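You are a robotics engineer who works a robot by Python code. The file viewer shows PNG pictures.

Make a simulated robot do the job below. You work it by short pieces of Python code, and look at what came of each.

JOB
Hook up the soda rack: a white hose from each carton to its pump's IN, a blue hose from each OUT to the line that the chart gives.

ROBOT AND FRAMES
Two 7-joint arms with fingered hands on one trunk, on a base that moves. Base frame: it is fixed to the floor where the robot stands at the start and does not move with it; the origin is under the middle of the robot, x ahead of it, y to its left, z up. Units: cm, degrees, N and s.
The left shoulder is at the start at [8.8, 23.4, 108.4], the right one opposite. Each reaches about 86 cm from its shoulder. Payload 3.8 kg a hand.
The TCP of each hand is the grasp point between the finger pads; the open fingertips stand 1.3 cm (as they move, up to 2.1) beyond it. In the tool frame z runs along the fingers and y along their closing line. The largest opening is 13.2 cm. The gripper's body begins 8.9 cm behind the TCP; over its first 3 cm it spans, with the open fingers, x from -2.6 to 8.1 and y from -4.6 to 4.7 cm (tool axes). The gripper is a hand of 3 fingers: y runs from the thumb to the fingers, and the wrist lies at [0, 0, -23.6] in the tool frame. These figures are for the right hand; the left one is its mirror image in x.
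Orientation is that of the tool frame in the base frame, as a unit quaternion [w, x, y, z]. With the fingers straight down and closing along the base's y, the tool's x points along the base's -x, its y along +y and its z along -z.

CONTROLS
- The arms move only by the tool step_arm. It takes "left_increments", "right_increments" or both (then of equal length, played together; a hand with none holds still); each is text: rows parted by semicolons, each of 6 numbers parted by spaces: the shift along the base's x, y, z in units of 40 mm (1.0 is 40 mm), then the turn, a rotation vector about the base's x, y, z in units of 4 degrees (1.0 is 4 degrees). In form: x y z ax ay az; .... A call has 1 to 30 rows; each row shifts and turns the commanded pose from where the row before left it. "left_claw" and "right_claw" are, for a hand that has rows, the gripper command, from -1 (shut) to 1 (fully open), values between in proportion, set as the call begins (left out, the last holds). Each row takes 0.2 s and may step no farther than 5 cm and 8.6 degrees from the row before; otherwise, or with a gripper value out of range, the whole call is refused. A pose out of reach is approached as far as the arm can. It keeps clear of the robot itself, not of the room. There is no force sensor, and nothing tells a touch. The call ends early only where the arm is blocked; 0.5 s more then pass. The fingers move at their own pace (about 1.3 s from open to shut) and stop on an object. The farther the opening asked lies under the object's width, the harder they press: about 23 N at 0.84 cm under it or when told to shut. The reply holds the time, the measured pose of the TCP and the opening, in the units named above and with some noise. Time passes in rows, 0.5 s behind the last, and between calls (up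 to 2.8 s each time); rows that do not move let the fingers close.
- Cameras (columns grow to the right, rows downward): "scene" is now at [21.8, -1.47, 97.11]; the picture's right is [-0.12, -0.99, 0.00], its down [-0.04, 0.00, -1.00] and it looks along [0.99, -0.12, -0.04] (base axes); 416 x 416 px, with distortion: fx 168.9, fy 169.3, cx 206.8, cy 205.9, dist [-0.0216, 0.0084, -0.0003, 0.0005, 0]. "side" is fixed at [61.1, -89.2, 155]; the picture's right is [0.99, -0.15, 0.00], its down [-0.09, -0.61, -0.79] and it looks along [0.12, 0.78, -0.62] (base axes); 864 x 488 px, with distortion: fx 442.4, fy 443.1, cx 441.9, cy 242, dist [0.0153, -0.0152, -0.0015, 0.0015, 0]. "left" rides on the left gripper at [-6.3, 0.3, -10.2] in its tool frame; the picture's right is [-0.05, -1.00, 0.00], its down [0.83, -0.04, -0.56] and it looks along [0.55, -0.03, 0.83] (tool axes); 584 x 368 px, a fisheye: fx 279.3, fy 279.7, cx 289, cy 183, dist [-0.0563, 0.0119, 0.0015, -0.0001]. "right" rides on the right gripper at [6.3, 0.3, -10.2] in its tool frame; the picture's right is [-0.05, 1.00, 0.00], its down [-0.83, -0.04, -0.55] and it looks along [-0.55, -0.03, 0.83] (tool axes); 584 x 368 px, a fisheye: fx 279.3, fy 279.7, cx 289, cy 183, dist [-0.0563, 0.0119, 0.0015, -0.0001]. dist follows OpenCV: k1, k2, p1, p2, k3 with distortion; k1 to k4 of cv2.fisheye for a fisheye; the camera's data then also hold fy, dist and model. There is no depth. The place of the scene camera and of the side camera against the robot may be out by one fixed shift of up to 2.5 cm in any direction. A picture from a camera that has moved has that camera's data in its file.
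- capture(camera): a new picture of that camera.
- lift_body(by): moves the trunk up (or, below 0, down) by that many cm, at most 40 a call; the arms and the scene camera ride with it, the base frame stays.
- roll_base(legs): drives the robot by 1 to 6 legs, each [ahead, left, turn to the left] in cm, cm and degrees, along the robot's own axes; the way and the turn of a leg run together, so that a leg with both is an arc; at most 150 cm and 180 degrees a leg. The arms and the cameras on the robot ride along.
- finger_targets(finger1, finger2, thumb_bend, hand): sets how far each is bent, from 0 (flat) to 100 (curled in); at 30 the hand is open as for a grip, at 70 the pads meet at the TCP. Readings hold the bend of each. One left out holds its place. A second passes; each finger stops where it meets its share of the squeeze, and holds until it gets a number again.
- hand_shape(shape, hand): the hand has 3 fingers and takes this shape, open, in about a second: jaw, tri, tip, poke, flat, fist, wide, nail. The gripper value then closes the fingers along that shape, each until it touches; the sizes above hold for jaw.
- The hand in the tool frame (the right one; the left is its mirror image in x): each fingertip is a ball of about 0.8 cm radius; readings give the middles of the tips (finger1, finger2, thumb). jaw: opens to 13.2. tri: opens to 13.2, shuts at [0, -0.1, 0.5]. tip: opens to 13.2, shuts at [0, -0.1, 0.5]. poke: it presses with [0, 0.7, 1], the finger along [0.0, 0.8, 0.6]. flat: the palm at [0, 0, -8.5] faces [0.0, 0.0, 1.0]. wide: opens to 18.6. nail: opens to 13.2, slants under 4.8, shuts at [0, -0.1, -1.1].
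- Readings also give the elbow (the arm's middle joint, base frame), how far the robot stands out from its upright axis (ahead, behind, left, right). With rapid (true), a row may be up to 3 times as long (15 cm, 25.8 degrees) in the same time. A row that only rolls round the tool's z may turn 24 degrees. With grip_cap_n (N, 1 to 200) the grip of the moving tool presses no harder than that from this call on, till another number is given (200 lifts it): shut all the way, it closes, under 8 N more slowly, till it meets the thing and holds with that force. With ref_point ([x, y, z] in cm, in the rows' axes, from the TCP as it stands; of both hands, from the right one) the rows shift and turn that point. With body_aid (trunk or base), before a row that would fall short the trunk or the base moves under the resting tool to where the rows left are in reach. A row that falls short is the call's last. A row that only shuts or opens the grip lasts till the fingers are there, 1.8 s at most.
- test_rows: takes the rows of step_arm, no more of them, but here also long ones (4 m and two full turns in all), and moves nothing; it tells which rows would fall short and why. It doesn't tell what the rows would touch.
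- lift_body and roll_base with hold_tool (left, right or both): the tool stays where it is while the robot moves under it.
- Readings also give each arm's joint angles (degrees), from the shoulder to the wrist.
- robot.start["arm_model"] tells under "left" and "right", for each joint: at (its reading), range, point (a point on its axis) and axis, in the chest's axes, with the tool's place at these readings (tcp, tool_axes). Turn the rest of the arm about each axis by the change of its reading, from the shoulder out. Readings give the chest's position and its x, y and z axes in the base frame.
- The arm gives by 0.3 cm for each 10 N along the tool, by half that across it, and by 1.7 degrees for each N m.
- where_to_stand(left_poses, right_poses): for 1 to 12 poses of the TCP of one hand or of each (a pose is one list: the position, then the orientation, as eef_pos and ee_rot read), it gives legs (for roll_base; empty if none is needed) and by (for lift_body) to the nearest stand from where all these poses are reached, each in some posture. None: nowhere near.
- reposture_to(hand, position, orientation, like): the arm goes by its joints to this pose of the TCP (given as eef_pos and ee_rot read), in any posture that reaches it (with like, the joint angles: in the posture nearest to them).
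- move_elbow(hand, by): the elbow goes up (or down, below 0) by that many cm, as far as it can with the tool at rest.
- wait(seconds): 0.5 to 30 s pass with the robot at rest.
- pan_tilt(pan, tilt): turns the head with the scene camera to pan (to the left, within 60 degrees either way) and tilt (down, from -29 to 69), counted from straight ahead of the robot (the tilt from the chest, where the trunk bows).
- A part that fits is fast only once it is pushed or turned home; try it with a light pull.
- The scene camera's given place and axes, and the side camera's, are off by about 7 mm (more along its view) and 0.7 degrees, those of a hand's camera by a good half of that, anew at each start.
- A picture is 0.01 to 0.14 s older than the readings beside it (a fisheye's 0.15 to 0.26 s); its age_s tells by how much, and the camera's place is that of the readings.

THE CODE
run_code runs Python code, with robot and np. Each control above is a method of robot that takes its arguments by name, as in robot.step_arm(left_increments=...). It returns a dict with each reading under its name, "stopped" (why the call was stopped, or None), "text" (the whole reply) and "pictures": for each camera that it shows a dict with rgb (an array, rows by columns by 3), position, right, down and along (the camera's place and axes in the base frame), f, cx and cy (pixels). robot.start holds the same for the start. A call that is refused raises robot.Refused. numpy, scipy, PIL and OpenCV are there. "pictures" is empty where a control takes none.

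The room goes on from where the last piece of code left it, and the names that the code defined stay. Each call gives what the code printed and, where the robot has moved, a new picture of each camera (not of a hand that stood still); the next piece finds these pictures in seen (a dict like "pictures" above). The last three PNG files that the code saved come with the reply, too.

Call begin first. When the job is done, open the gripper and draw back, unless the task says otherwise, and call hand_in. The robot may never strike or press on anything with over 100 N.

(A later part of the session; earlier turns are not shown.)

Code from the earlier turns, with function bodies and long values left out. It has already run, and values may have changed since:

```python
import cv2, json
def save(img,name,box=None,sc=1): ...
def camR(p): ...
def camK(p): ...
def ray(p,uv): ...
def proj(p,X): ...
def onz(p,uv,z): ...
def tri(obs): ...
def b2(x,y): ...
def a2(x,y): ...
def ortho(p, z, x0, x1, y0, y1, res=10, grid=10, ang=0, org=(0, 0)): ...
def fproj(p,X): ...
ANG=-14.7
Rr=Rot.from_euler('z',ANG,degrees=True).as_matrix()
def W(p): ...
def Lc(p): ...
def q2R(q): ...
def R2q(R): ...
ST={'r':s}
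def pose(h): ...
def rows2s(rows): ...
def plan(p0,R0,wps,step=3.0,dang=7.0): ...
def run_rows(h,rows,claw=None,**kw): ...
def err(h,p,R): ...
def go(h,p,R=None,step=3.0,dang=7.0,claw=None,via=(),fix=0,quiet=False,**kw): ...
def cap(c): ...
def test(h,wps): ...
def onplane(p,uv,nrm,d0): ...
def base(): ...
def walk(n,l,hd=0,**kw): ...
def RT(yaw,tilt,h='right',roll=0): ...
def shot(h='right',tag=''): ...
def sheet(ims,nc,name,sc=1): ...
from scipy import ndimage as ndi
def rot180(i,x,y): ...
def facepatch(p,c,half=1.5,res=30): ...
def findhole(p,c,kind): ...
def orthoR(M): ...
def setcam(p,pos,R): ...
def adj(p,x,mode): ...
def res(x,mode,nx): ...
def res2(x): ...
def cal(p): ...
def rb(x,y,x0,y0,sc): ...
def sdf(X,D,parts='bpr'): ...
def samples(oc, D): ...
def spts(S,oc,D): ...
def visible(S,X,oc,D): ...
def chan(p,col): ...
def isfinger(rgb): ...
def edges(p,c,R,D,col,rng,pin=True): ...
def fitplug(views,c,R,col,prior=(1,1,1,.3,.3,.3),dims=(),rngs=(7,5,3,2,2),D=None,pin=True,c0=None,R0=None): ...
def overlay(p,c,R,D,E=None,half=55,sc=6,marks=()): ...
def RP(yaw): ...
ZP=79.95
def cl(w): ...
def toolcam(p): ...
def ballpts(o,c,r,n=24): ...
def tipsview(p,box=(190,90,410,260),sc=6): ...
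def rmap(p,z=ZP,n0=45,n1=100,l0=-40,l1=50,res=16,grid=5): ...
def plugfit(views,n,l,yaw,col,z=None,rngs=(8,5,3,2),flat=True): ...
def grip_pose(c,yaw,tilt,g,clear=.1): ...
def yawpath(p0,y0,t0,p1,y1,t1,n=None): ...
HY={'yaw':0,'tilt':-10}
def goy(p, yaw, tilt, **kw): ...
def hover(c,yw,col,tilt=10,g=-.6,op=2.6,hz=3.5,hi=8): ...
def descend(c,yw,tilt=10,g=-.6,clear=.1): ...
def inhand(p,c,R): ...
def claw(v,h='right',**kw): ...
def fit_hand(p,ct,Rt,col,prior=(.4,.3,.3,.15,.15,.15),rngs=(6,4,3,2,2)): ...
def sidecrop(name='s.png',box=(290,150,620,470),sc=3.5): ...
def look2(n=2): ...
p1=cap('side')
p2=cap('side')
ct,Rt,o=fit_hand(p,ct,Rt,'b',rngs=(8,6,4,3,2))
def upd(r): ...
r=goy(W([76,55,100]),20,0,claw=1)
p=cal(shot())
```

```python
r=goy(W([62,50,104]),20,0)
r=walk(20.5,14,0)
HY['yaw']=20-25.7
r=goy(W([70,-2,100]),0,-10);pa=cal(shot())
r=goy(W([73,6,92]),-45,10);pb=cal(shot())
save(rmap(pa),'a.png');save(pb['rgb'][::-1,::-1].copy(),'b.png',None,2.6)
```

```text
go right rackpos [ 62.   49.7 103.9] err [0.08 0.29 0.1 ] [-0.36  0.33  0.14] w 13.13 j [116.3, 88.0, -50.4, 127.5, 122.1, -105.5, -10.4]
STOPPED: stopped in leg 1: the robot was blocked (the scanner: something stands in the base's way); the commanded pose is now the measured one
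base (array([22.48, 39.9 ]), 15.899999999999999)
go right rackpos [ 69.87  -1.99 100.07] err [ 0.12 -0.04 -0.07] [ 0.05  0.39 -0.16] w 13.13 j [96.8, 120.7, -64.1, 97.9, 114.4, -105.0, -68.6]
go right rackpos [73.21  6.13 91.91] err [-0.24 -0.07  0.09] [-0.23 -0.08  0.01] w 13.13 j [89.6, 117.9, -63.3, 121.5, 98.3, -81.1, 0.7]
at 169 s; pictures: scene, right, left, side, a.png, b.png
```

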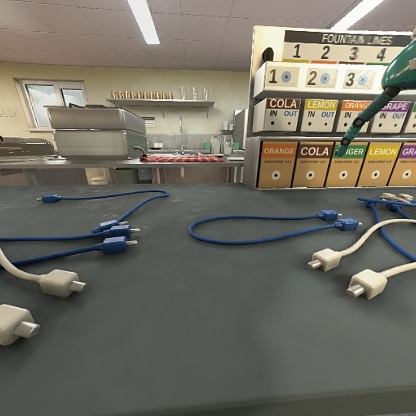

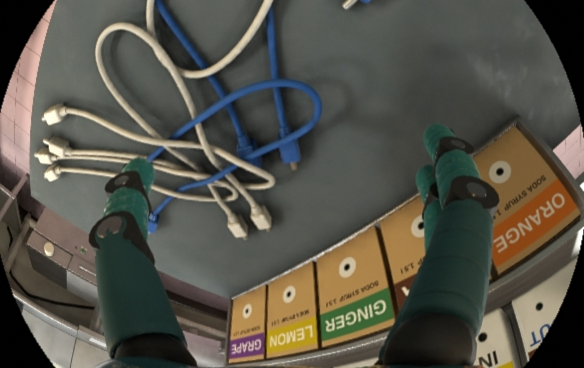

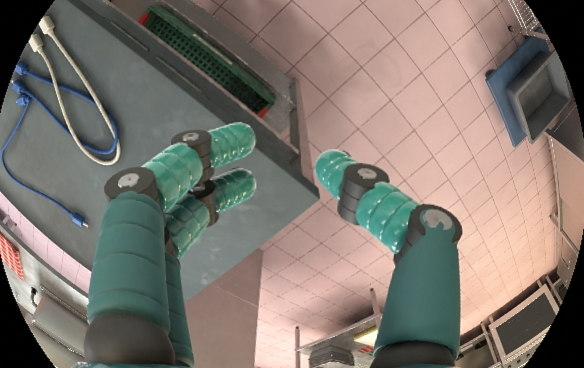

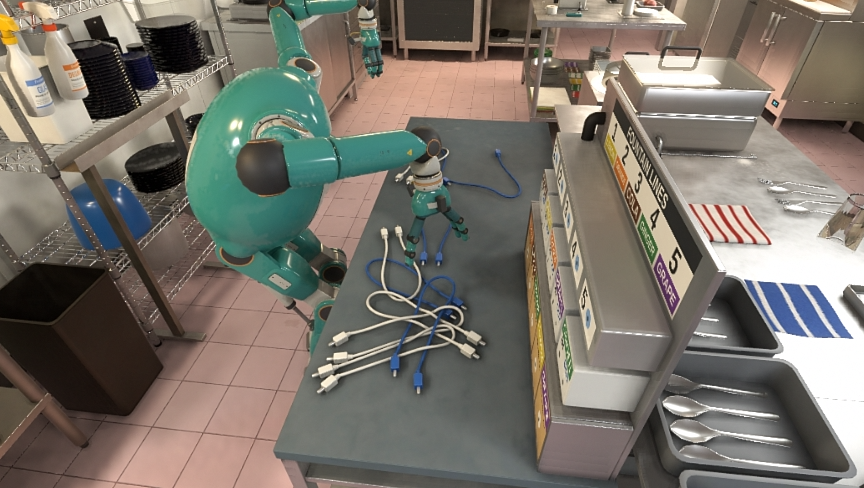

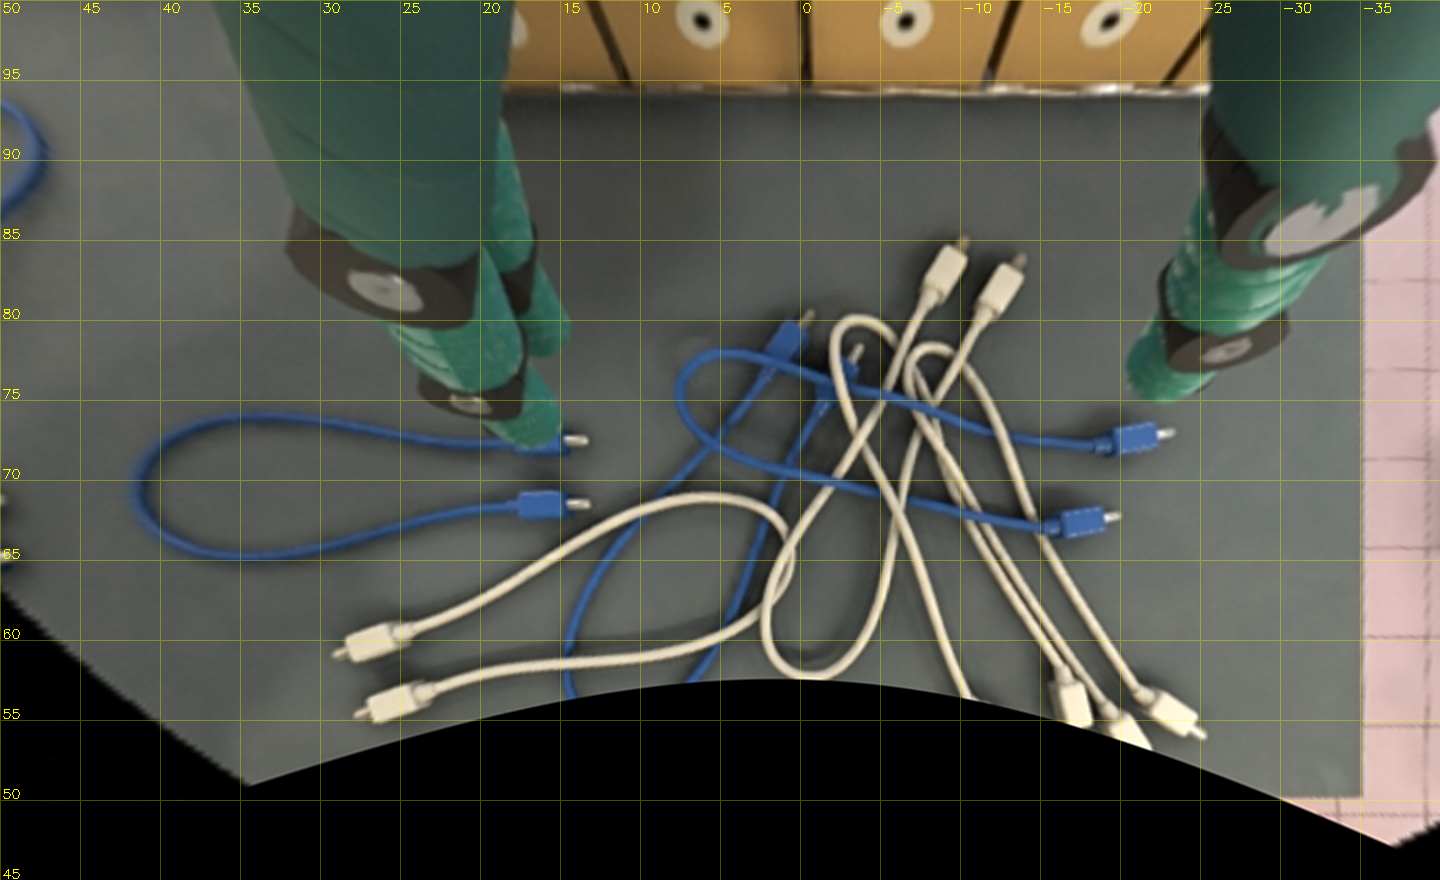

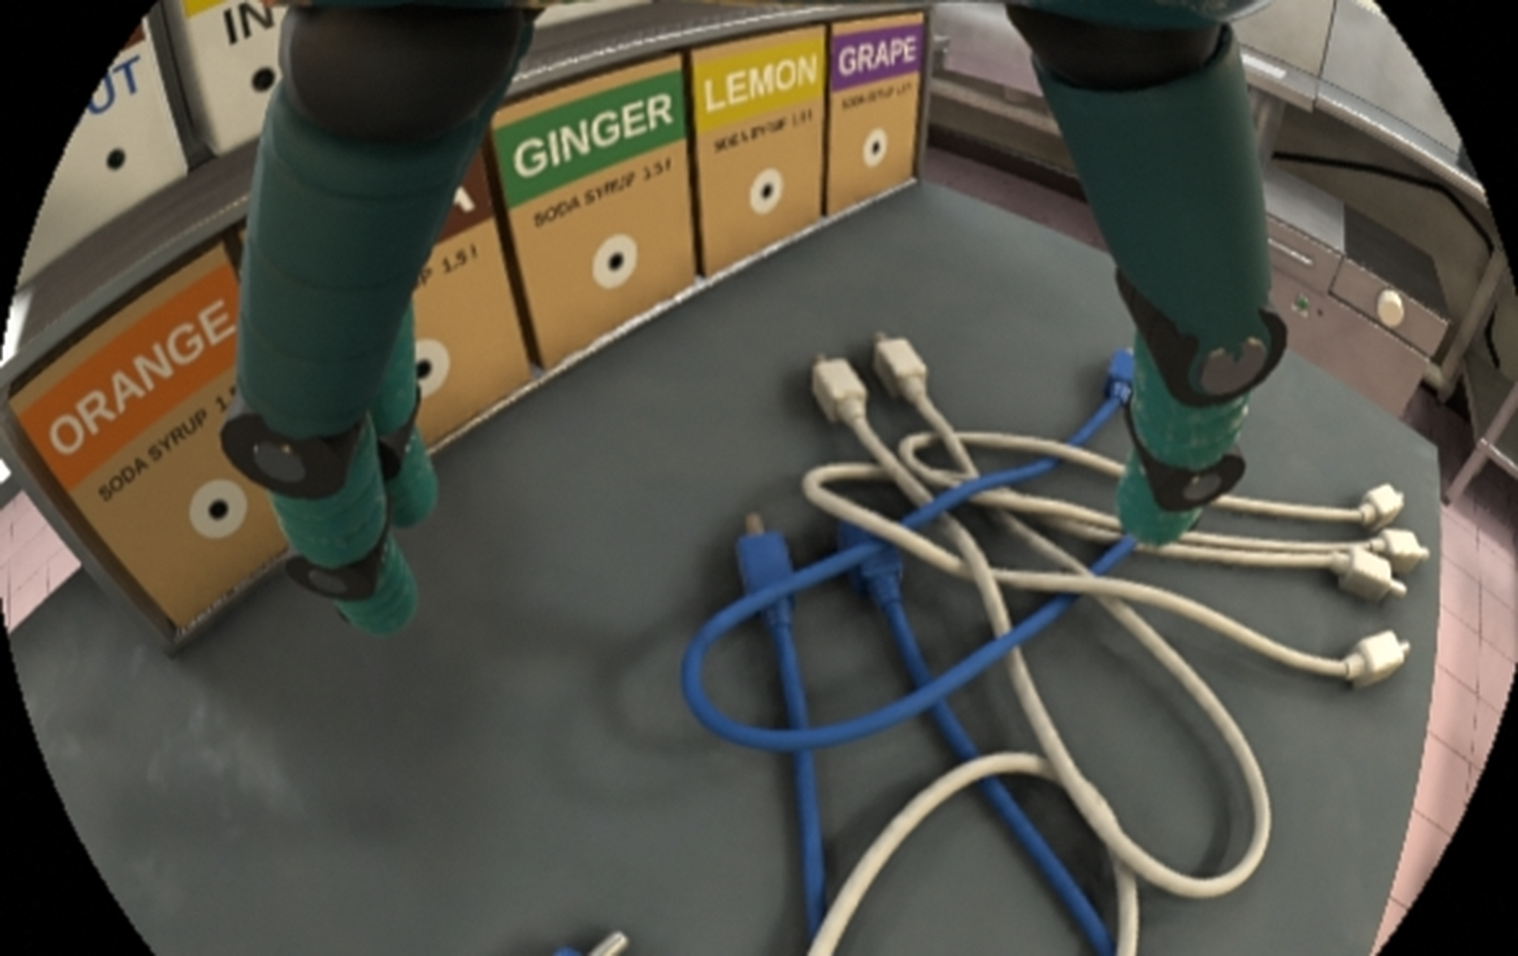

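```python
def walk(n,l,hd=0,**kw):
    b=ST['r']['robot x, y, heading']; t=W([n,l,0])[:2]-np.array(b[:2]);dh=hd+ANG-b[2]
    h=np.radians(b[2]);c,s_=np.cos(h),np.sin(h);tl=[float(c*t[0]+s_*t[1]),float(-s_*t[0]+c*t[1])]
    legs=[]
    if np.hypot(*tl)>1: legs.append(tl+[0.])
    if abs(dh)>1.5: legs.append([0.,0.,float(dh)])
    if not legs:return ST['r']
    r=upd(robot.roll_base(legs=legs,**kw))
    R=Rr.T@pose('right')[1];a=np.degrees(np.arctan2(-R[0,1],R[1,1]));HY['yaw']+=((a-HY['yaw']+180)%360-180)
    print('base',base(),'hand',Lc(pose('right')[0]));return r
def height(pa,pb,n,l,col,zs=np.arange(79.3,86,.05)):
    u=proj(pa,W([n,l,ZP]));X=np.array([onz(pa,u,z) for z in zs]);uv=fproj(pb,X).astype(np.float32)
    v=cv2.remap(chan(pb,col),uv[:,:1],uv[:,1:],cv2.INTER_CUBIC)[:,0];v=ndi.gaussian_filter1d(v,4)
    pk=[i for i in range(1,len(v)-1) if v[i]>v[i-1] and v[i]>=v[i+1] and v[i]>v.min()+.5*(v.max()-v.min())]
    return [Lc(X[i]).round(2) for i in pk]
for n,l in [(75.2,7.5),(76.8,6.9),(73.5,6.9),(77.8,5),(72.3,5.2),(70.8,2)]: print(n,l,height(pa,pb,n,l,'b'))
```

```text
75.2 7.5 [array([74.43,  6.8 , 82.45])]
76.8 6.9 [array([76.13,  6.41, 81.8 ])]
73.5 6.9 [array([72.69,  6.06, 83.15])]
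77.8 5 [array([77.84,  5.02, 79.85]), array([76.47,  4.31, 83.35])]
72.3 5.2 [array([71.72,  4.64, 82.65])]
70.8 2 [array([70.19,  1.61, 83.6 ])]
at 169 s; pictures: none, as the robot has not moved
```

```python
r=goy(W([72,11,88]),0,0,claw=cl(6));pa=cal(shot())
r=goy(W([72,4.5,88]),0,0);pb=cal(shot())
sheet([rmap(p,z=82.7,n0=65,n1=85,l0=-5,l1=15,res=35,grid=2) for p in(pa,pb)],2,'a.png')
def height2(pa,pb,X0,col,dz=np.arange(-2,2,.05)):
    u=proj(pa,W(X0));X=np.array([onz(pa,u,X0[2]+z) for z in dz]);uv=fproj(pb,X).astype(np.float32)
    v=cv2.remap(chan(pb,col),uv[:,:1],uv[:,1:],cv2.INTER_CUBIC)[:,0];w=np.clip(v-(v.max()+v.min())/2,0,None)
    return Lc((X*w[:,None]).sum(0)/w.sum())
```

```text
go right rackpos [71.71 11.01 88.02] err [ 0.27 -0.08 -0.02] [-0.11  0.01  0.23] w 5.89 j [87.0, 112.0, -64.4, 120.5, 103.8, -77.9, -42.0]
go right rackpos [72.21  4.39 87.88] err [-0.17  0.16  0.12] [ 0.24  0.08 -0.22] w 6.0 j [91.3, 118.3, -74.6, 115.2, 105.2, -75.2, -55.1]
at 173 s; pictures: scene, right, side, a.png
```

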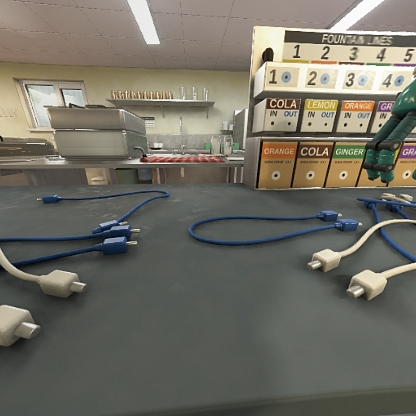

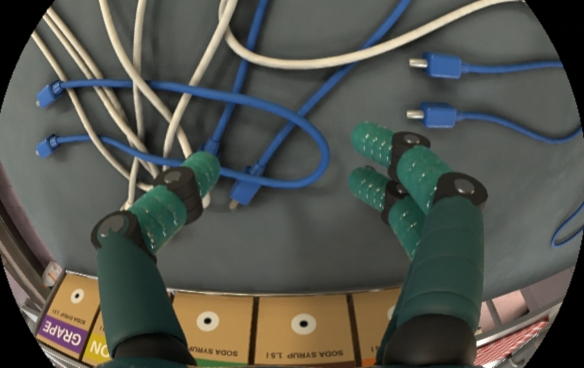

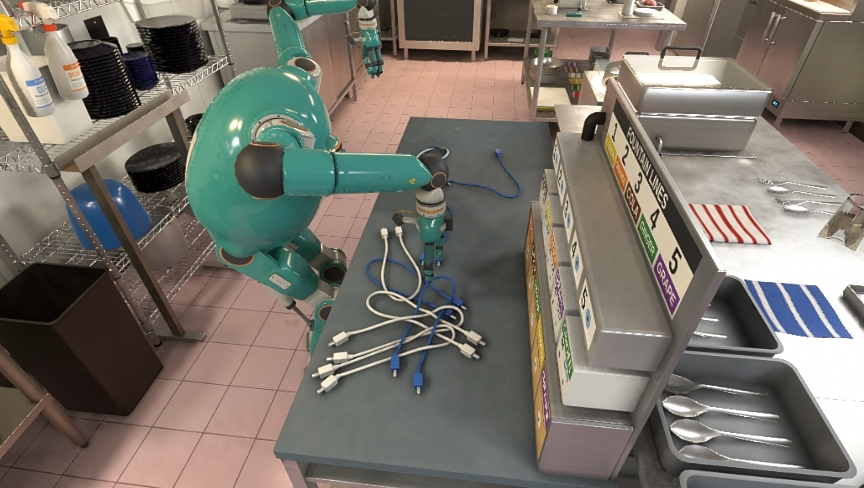

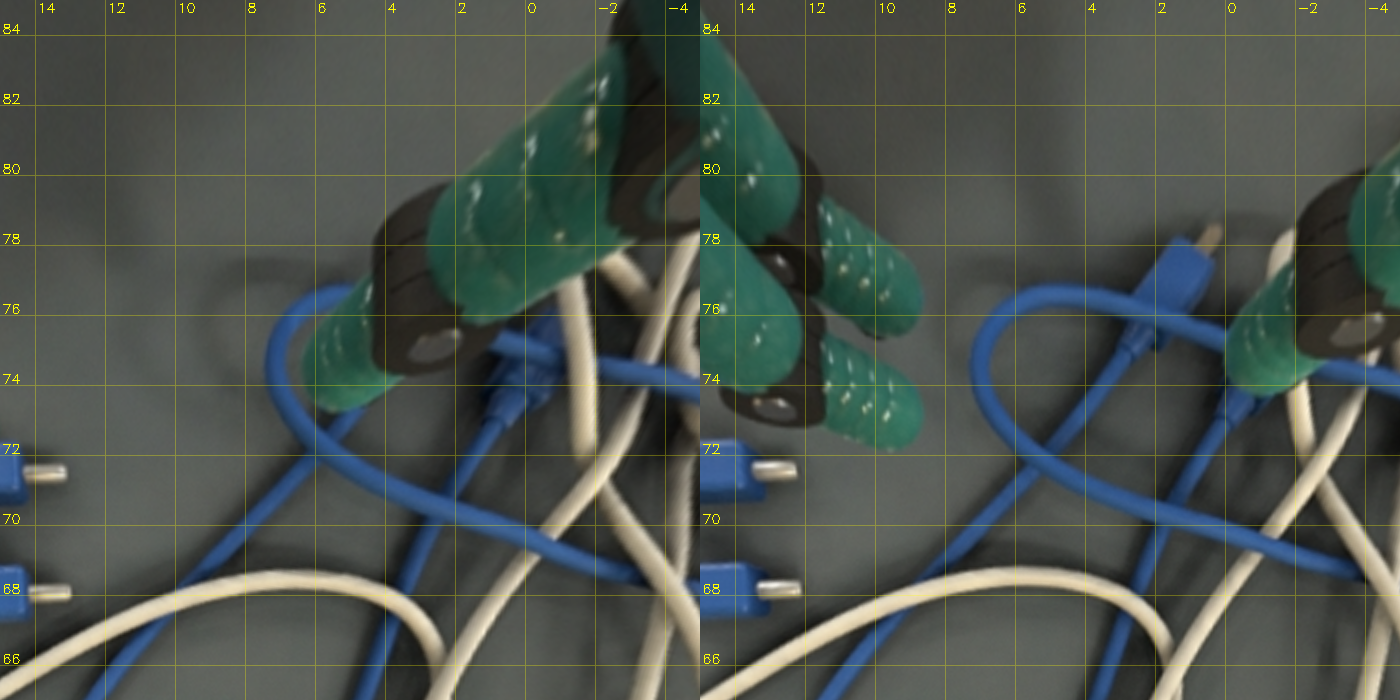

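```python
print(height2(pb,pa,[74.5,7.0,82.7],'b'))
r=goy(W([74.5,6.8,87]),-5,0,claw=cl(2.4))
r=goy(W([74.5,6.8,82.5]),-5,0,step=1)
r=claw(-1,grip_cap_n=14);p=shot();print(p['w']);save(tipsview(p),'b.png')
ims=[]
r=goy(W([76,14,92]),-5,0,step=1);ims.append(cap('side'))
r=goy(W([77,20,102]),-5,0,step=1);ims.append(cap('side'))
sheet([p['rgb'][130:470,280:600] for p in ims],2,'a.png',2.6)
```

```text
[74.67  7.04 82.39]
go right rackpos [74.47  6.92 87.22] err [-0.   -0.13 -0.22] [-0.19 -0.43 -0.  ] w 2.89 j [91.2, 111.9, -72.9, 111.9, 104.0, -76.8, -46.7]
go right rackpos [74.41  6.71 82.36] err [0.11 0.06 0.14] [-0.21  0.15 -0.  ] w 2.39 j [86.5, 109.9, -75.8, 112.3, 100.3, -69.0, -45.8]
0.0
go right rackpos [75.94 13.93 92.02] err [ 0.07  0.06 -0.02] [ 0.36  0.05 -0.12] w 0.0 j [96.8, 102.5, -64.5, 111.4, 103.7, -88.6, -35.2]
go right rackpos [ 77.03  20.04 102.1 ] err [-0.04 -0.03 -0.1 ] [ 0.27  0.19 -0.12] w 0.0 j [109.2, 90.3, -57.1, 102.7, 106.9, -106.8, -26.8]
at 183 s; pictures: scene, right, side, b.png, a.png
```

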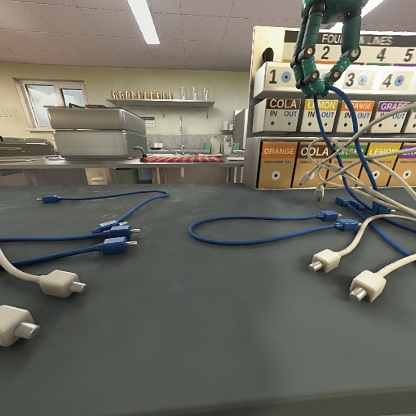

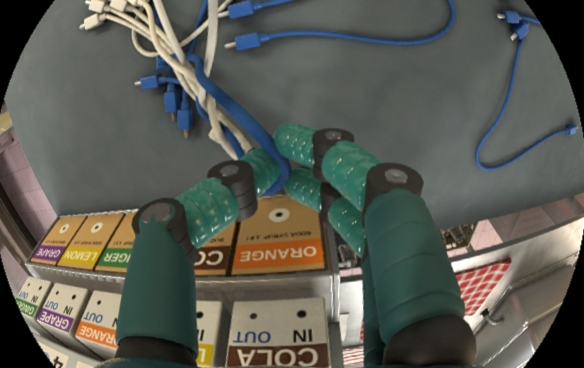

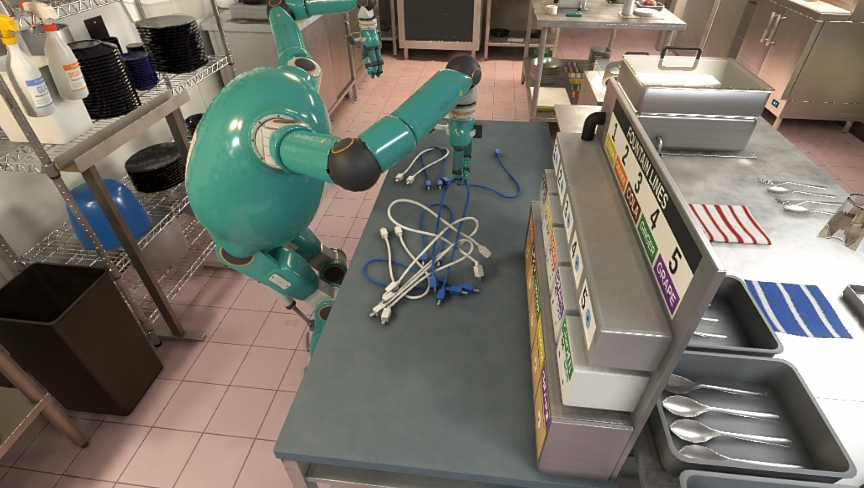

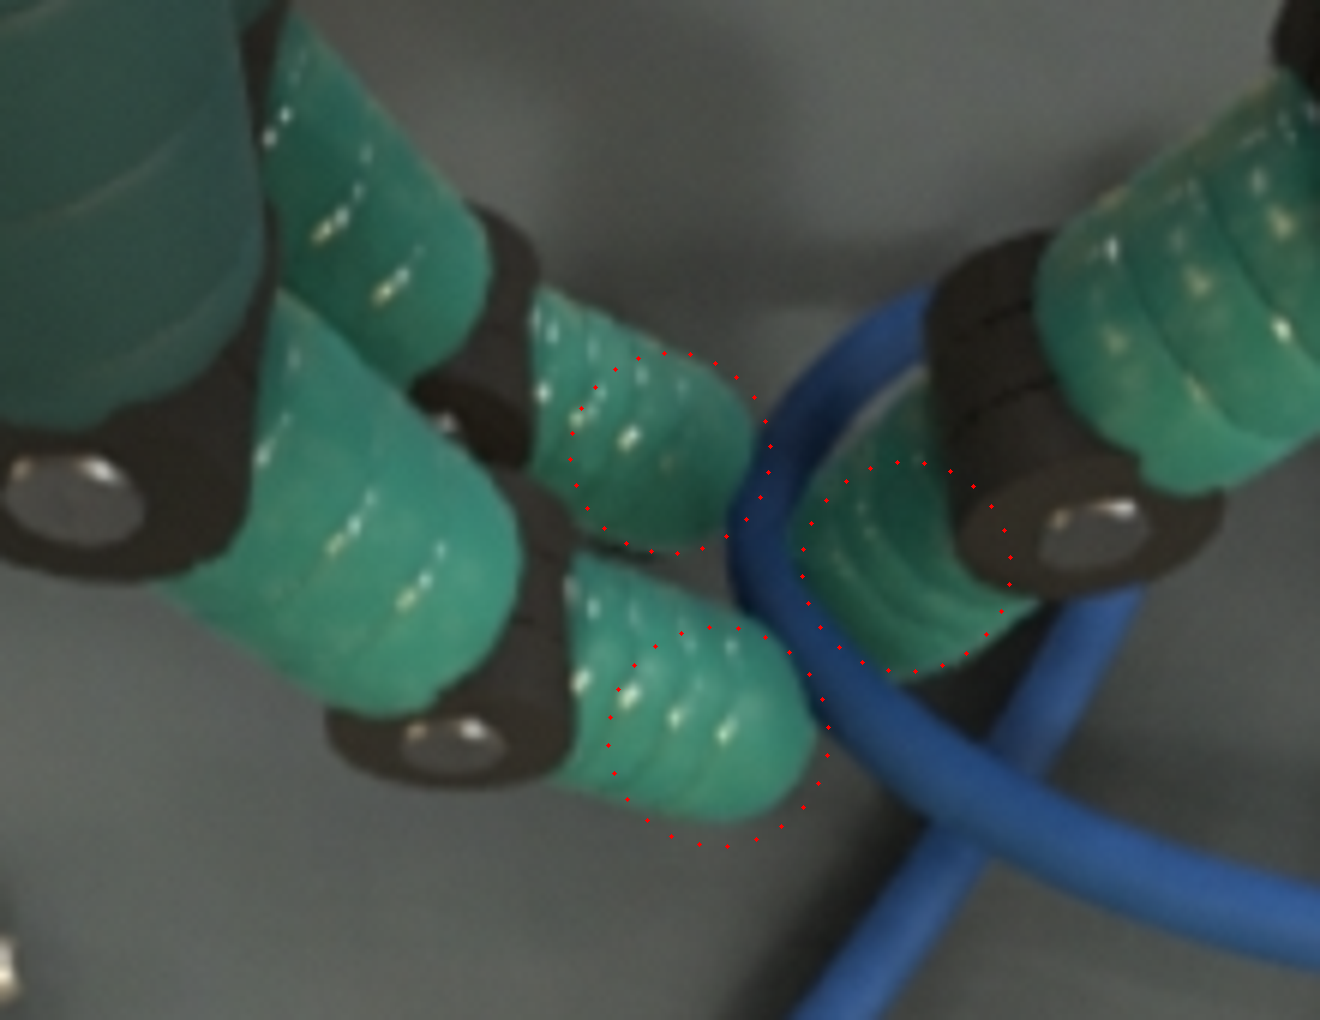

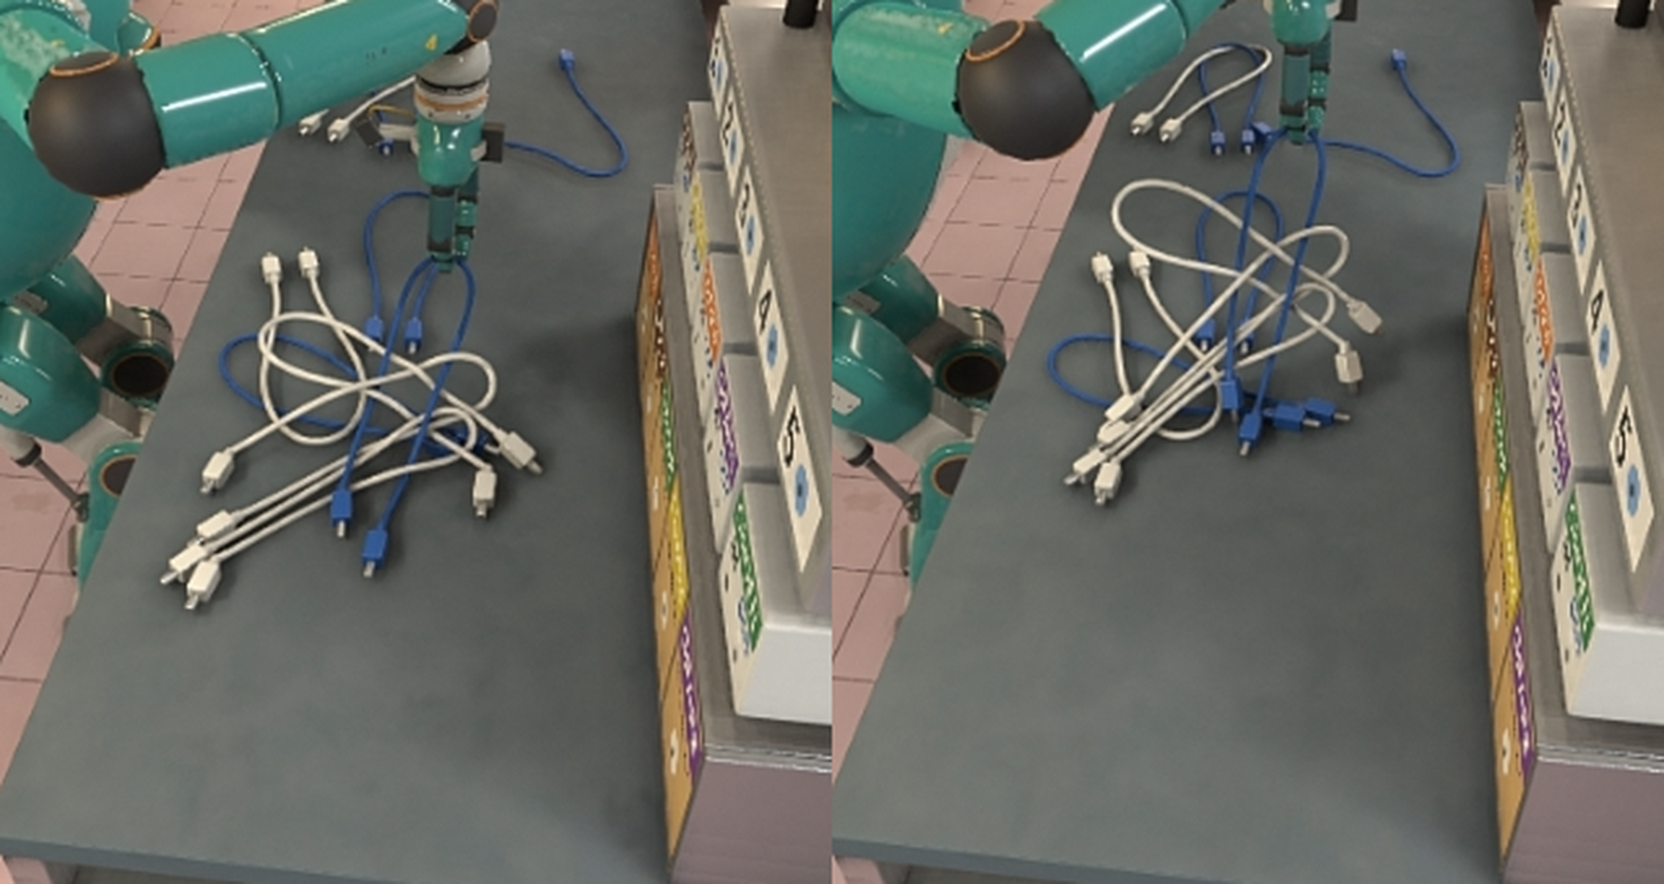

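```python
ims=[];sc=[]
upd(robot.pan_tilt(pan=-55,tilt=10))
r=goy(W([75,12,113]),-5,10,step=1.2);ims.append(cap('side'));sc.append(cap('scene'))
r=goy(W([75,-8,120]),-5,15,step=1.2);upd(robot.wait(seconds=2));ims.append(cap('side'));sc.append(cap('scene'))
sheet([p['rgb'][130:470,280:600] for p in ims],2,'a.png',2.6)
sheet([p['rgb'][60:340,50:366] for p in sc],2,'b.png',2.6)
```

```text
go right rackpos [ 75.22  11.93 112.75] err [-0.19  0.13  0.25] [-0.37 -0.03  0.27] w 0.0 j [125.8, 101.9, -59.4, 100.4, 107.1, -115.6, -36.4]
!! right hand out of reach, approached as far as the arm can: row 5 (row 5: joint 1, 6 at its end (1 is at the shoulder); short by 0.6 cm and 0.0 degrees)
go right rackpos [ 75.28   6.92 114.66] err [ -4.05 -14.36   5.34] [-1.42 -3.68  0.31] w 0.0 j [156.2, 106.7, -91.3, 96.7, 104.6, -115.6, -45.8]
at 192 s; pictures: scene, right, side, a.png, b.png
```

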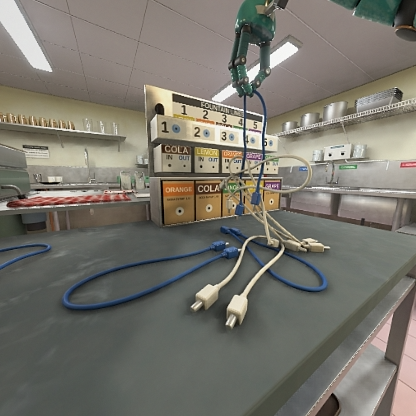

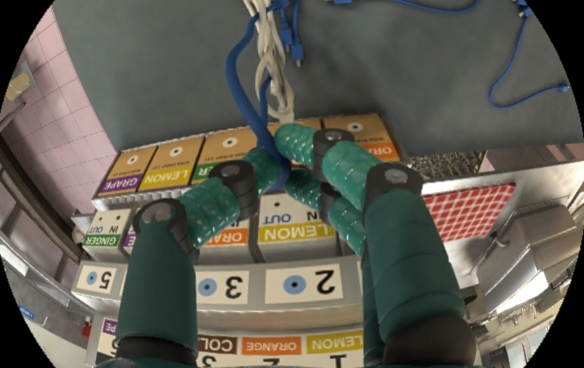

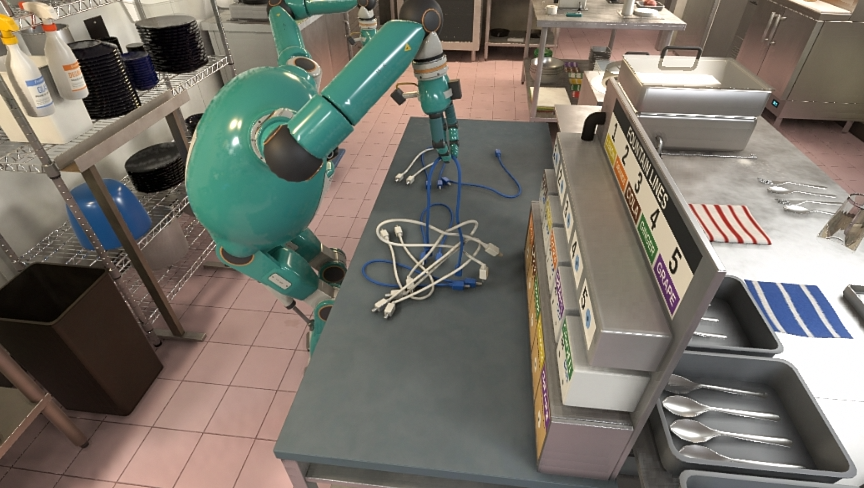

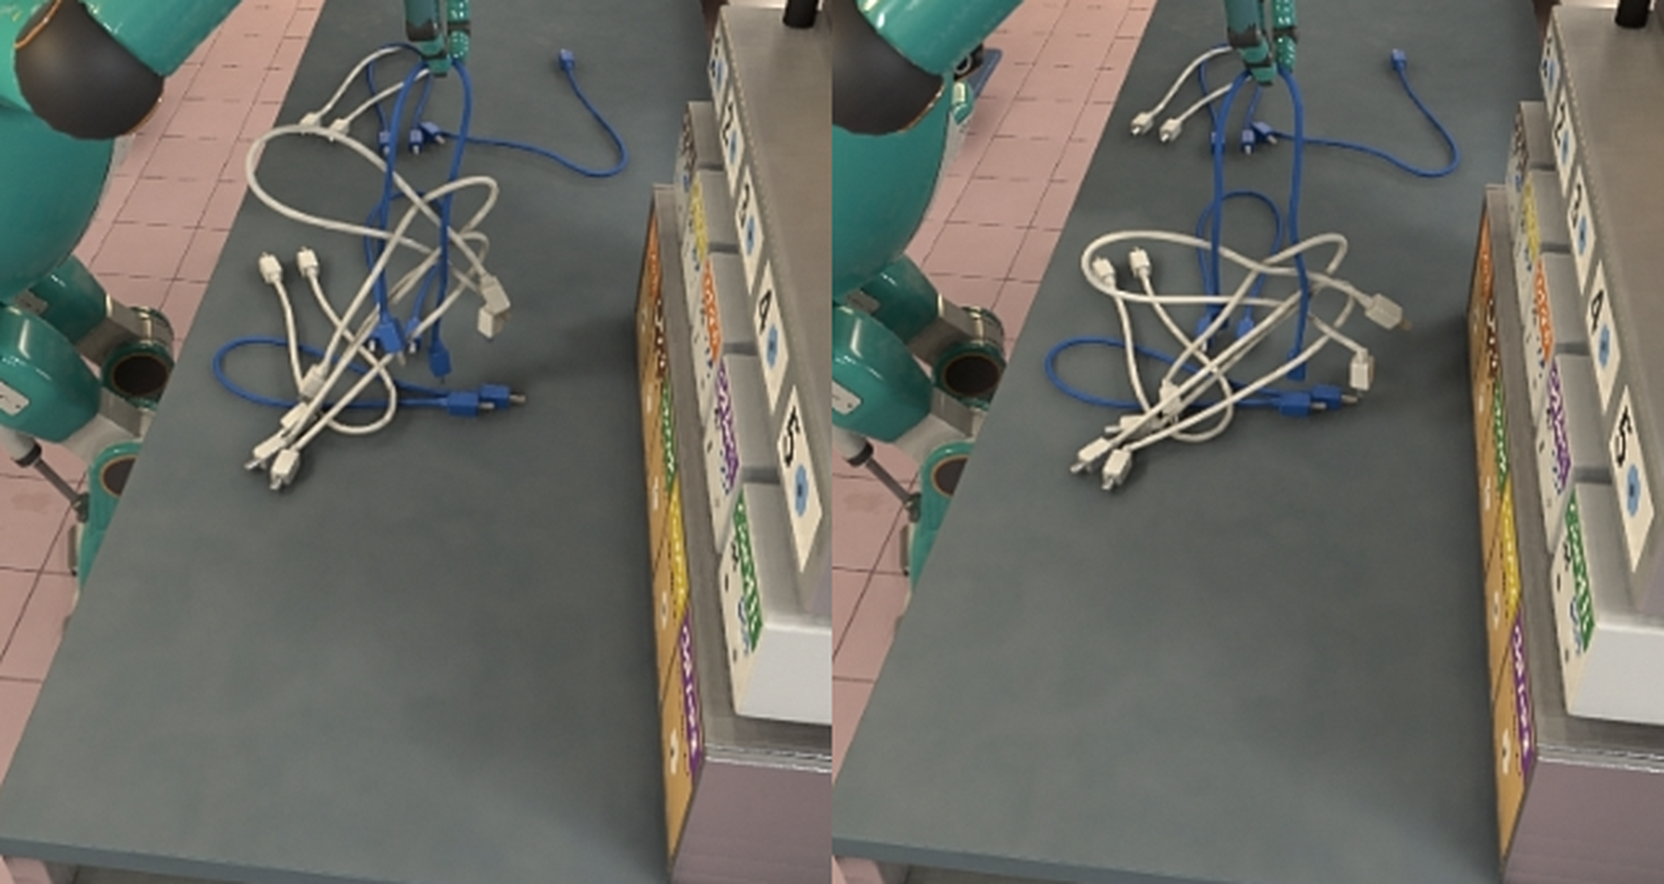

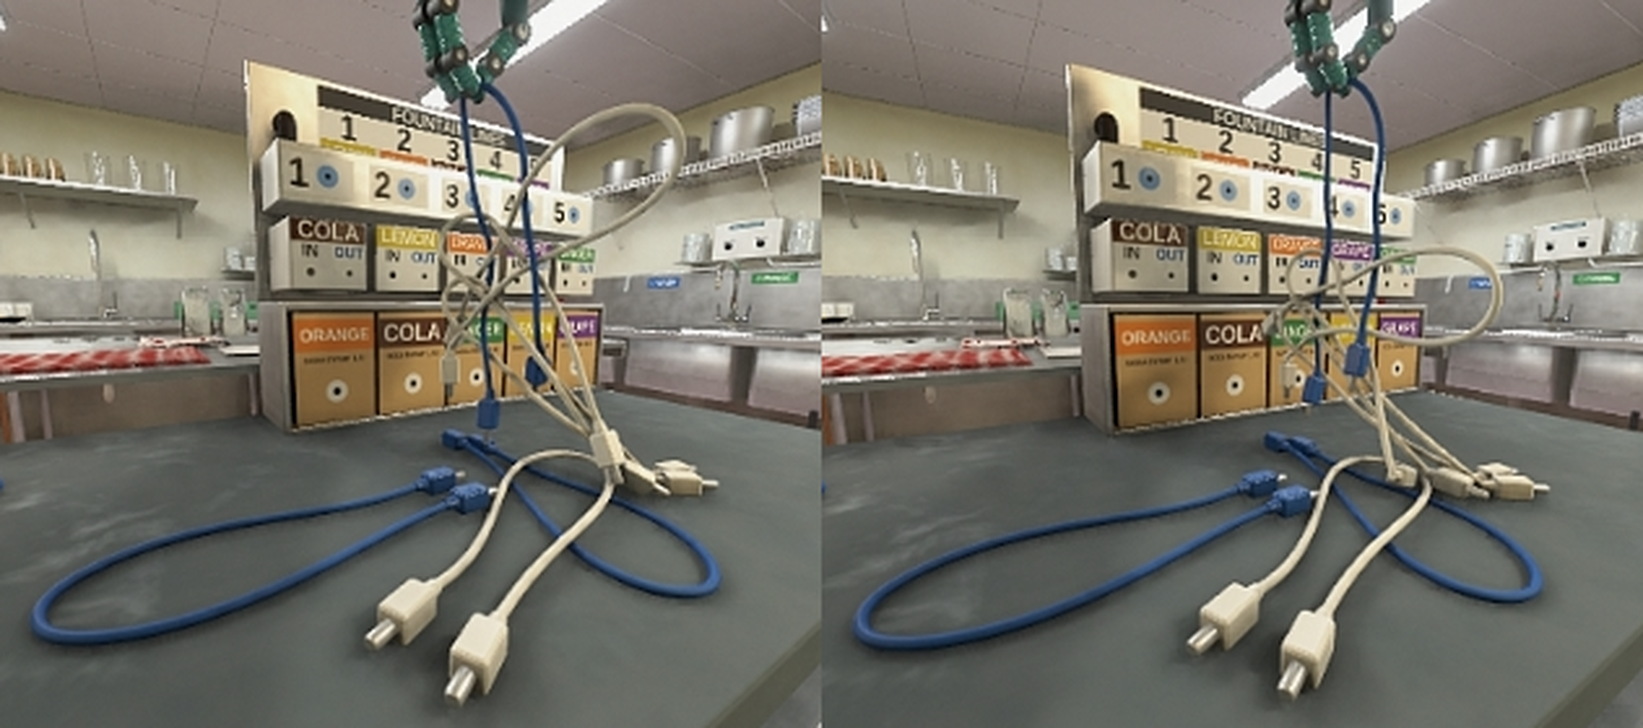

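```python
HY['tilt']=11
ims=[];sc=[]
r=goy(W([76,5,114]),-5,40,step=1.5)
r=goy(W([77,-12,116]),-10,45,step=1.5);upd(robot.wait(seconds=1));ims.append(cap('side'));sc.append(cap('scene'))
def jig(amp,n,d=(0,0,1)):
    v=W(d)*amp/4;rows=[]
    for i in range(n): rows+=[np.r_[v,0,0,0],np.r_[-v,0,0,0]]
    return run_rows('right',rows,rapid=amp>5)
jig(4.5,5);ims.append(cap('side'));sc.append(cap('scene'))
sheet([p['rgb'][130:470,280:600] for p in ims],2,'a.png',2.6)
sheet([p['rgb'][60:340,50:366] for p in sc],2,'b.png',2.6)
```

```text
go right rackpos [ 75.64   5.13 113.98] err [ 0.31 -0.22  0.02] [ 0.07  0.09 -0.32] w 0.0 j [149.8, 124.7, -81.6, 122.2, 88.7, -96.4, -44.0]
go right rackpos [ 77.25 -12.11 116.09] err [-0.22  0.17 -0.09] [-0.1   0.06  0.01] w 0.0 j [145.9, 134.1, -78.7, 100.8, 83.7, -90.1, -70.6]
at 202 s; pictures: scene, right, side, a.png, b.png
```

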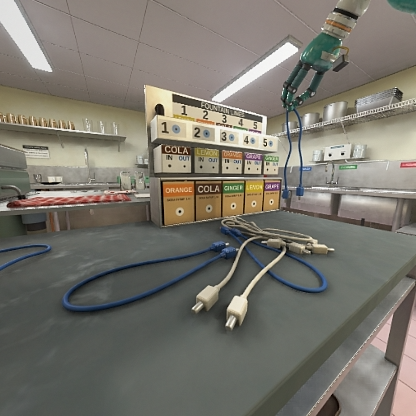

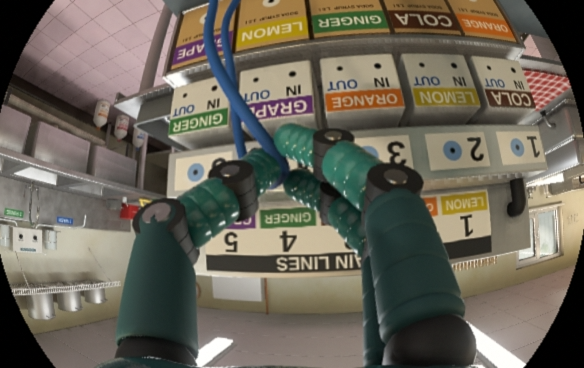

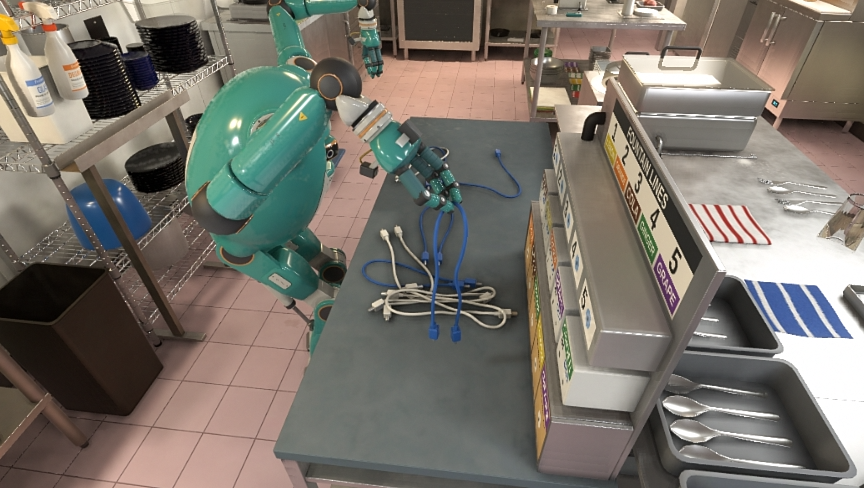

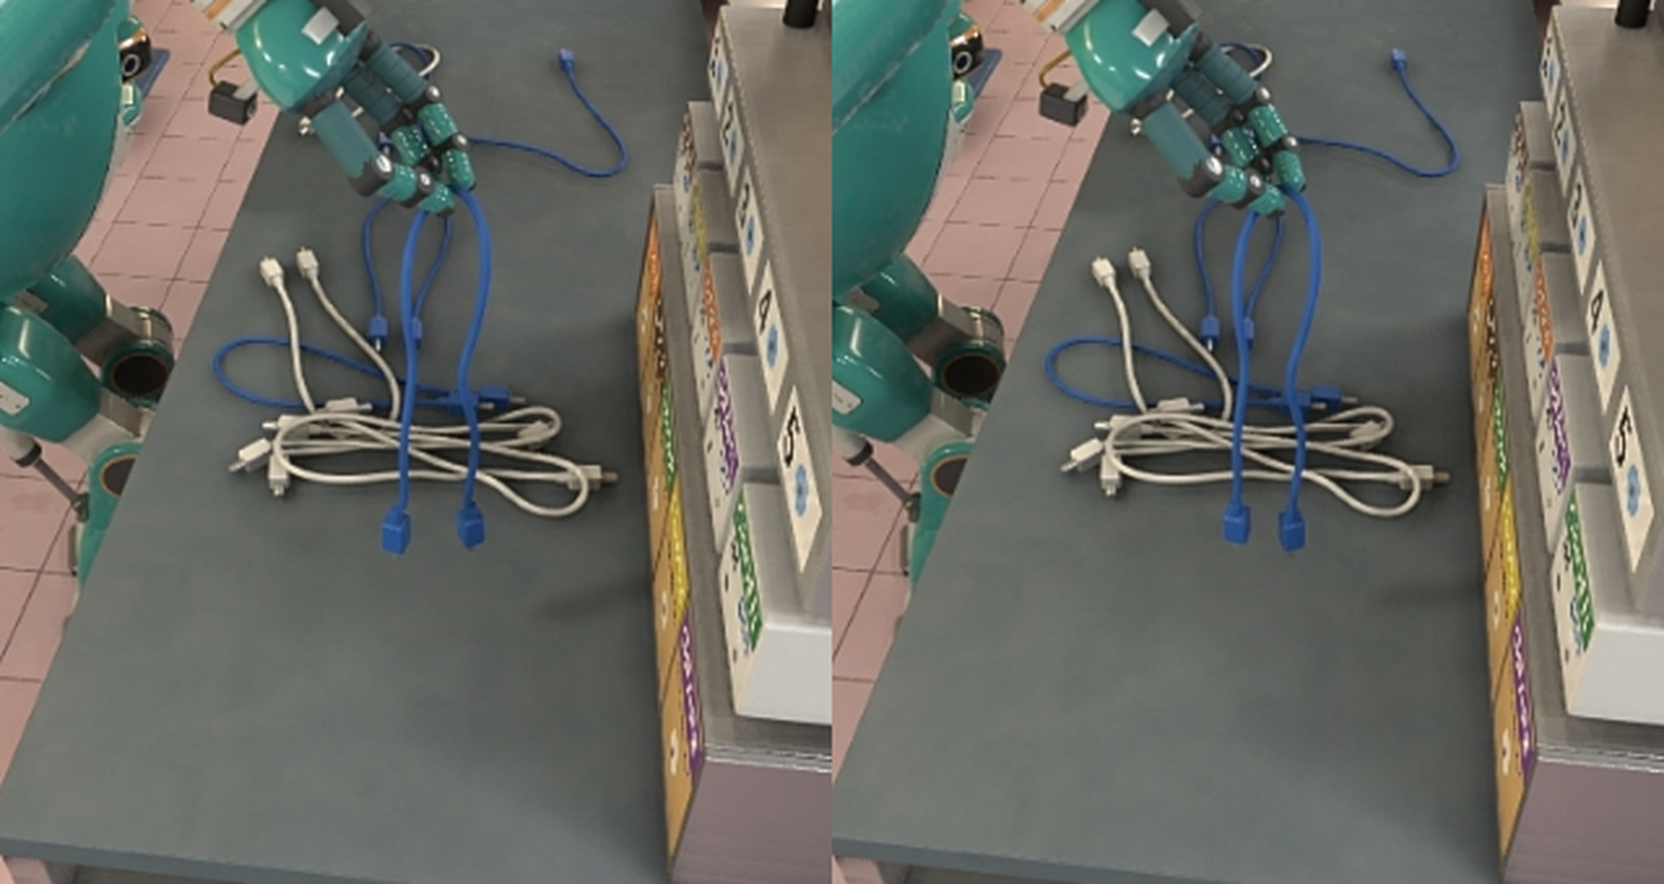

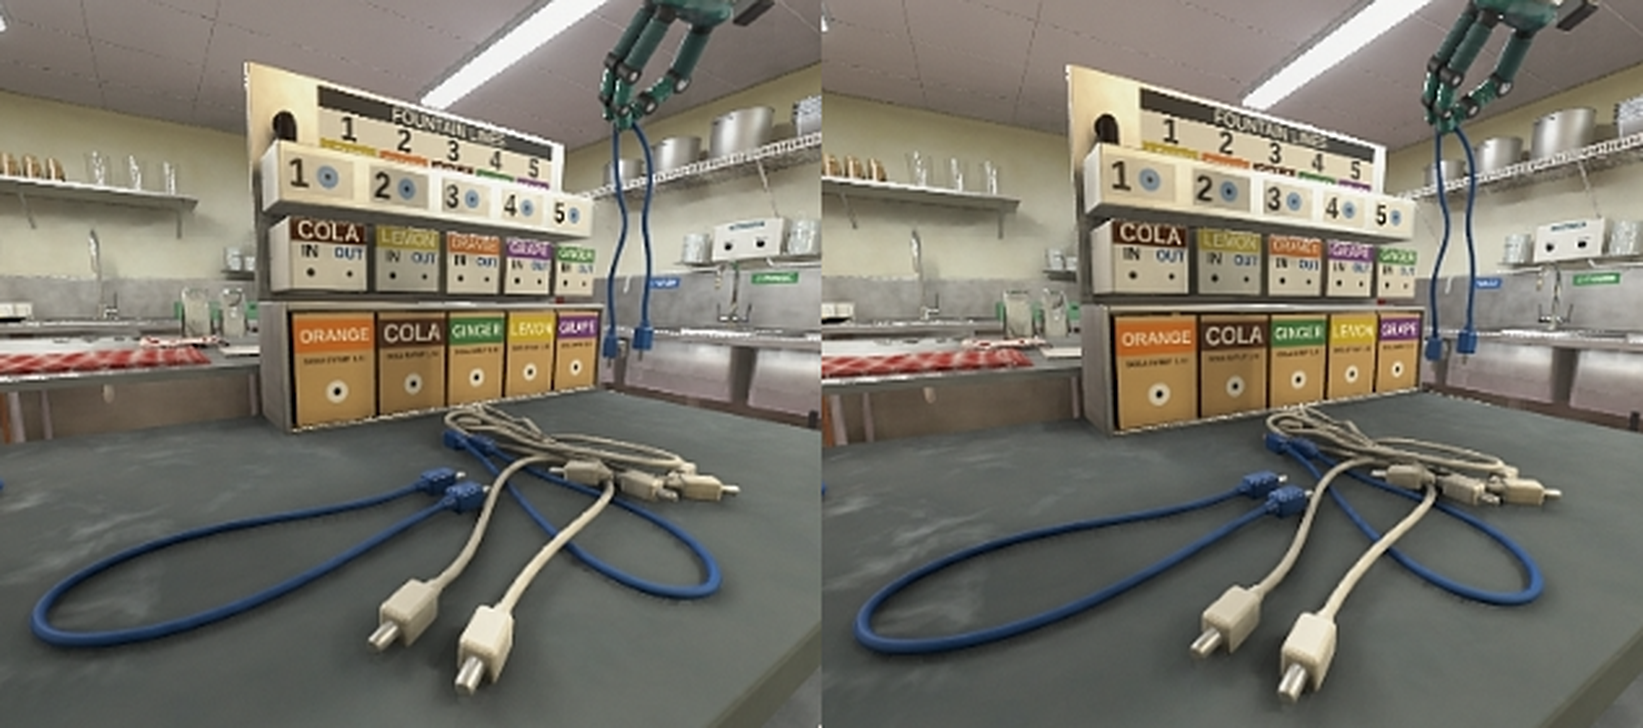

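```python
r=goy(W([78,36,114]),0,25,step=2)
r=walk(20.5,70,16)
upd(robot.pan_tilt(pan=-20,tilt=20))
r=goy(W([79,60,111]),0,15,step=2);upd(robot.wait(seconds=3))
r=goy(W([79,64,104]),0,10,step=1.2)
r=goy(W([79,80,92]),0,5,step=1.5)
r=goy(W([78,92,81.2]),0,0,step=1.5)
p=cap('side');save(p['rgb'],'a.png',(370,90,600,300),4)
```

```text
go right rackpos [ 77.81  35.94 113.9 ] err [0.2  0.01 0.1 ] [0.01 0.04 0.13] w 0.0 j [145.0, 71.3, -77.9, 102.1, 98.8, -101.5, -12.4]
base (array([20.5 , 69.69]), 16.0) hand [ 76.06  65.99 113.96]
go right rackpos [ 79.    60.02 111.17] err [-0.   -0.02 -0.17] [-0.13  0.31 -0.23] w 0.0 j [138.8, 77.3, -77.6, 95.1, 102.7, -102.6, -25.0]
go right rackpos [ 79.05  63.83 103.78] err [-0.01  0.18  0.22] [-0.15 -0.15 -0.06] w 0.0 j [132.6, 72.1, -80.5, 95.7, 103.1, -96.1, -20.9]
go right rackpos [79.06 80.21 92.07] err [-0.12 -0.19 -0.07] [ 0.28 -0.07 -0.2 ] w 0.0 j [124.5, 43.6, -84.6, 76.7, 99.0, -86.7, -14.5]
go right rackpos [77.99 91.79 81.29] err [ 0.06  0.2  -0.09] [0.24 0.08 0.12] w 0.0 j [117.3, 14.6, -84.1, 39.2, 96.7, -83.6, -24.7]
at 227 s; pictures: scene, right, left, side, a.png
```

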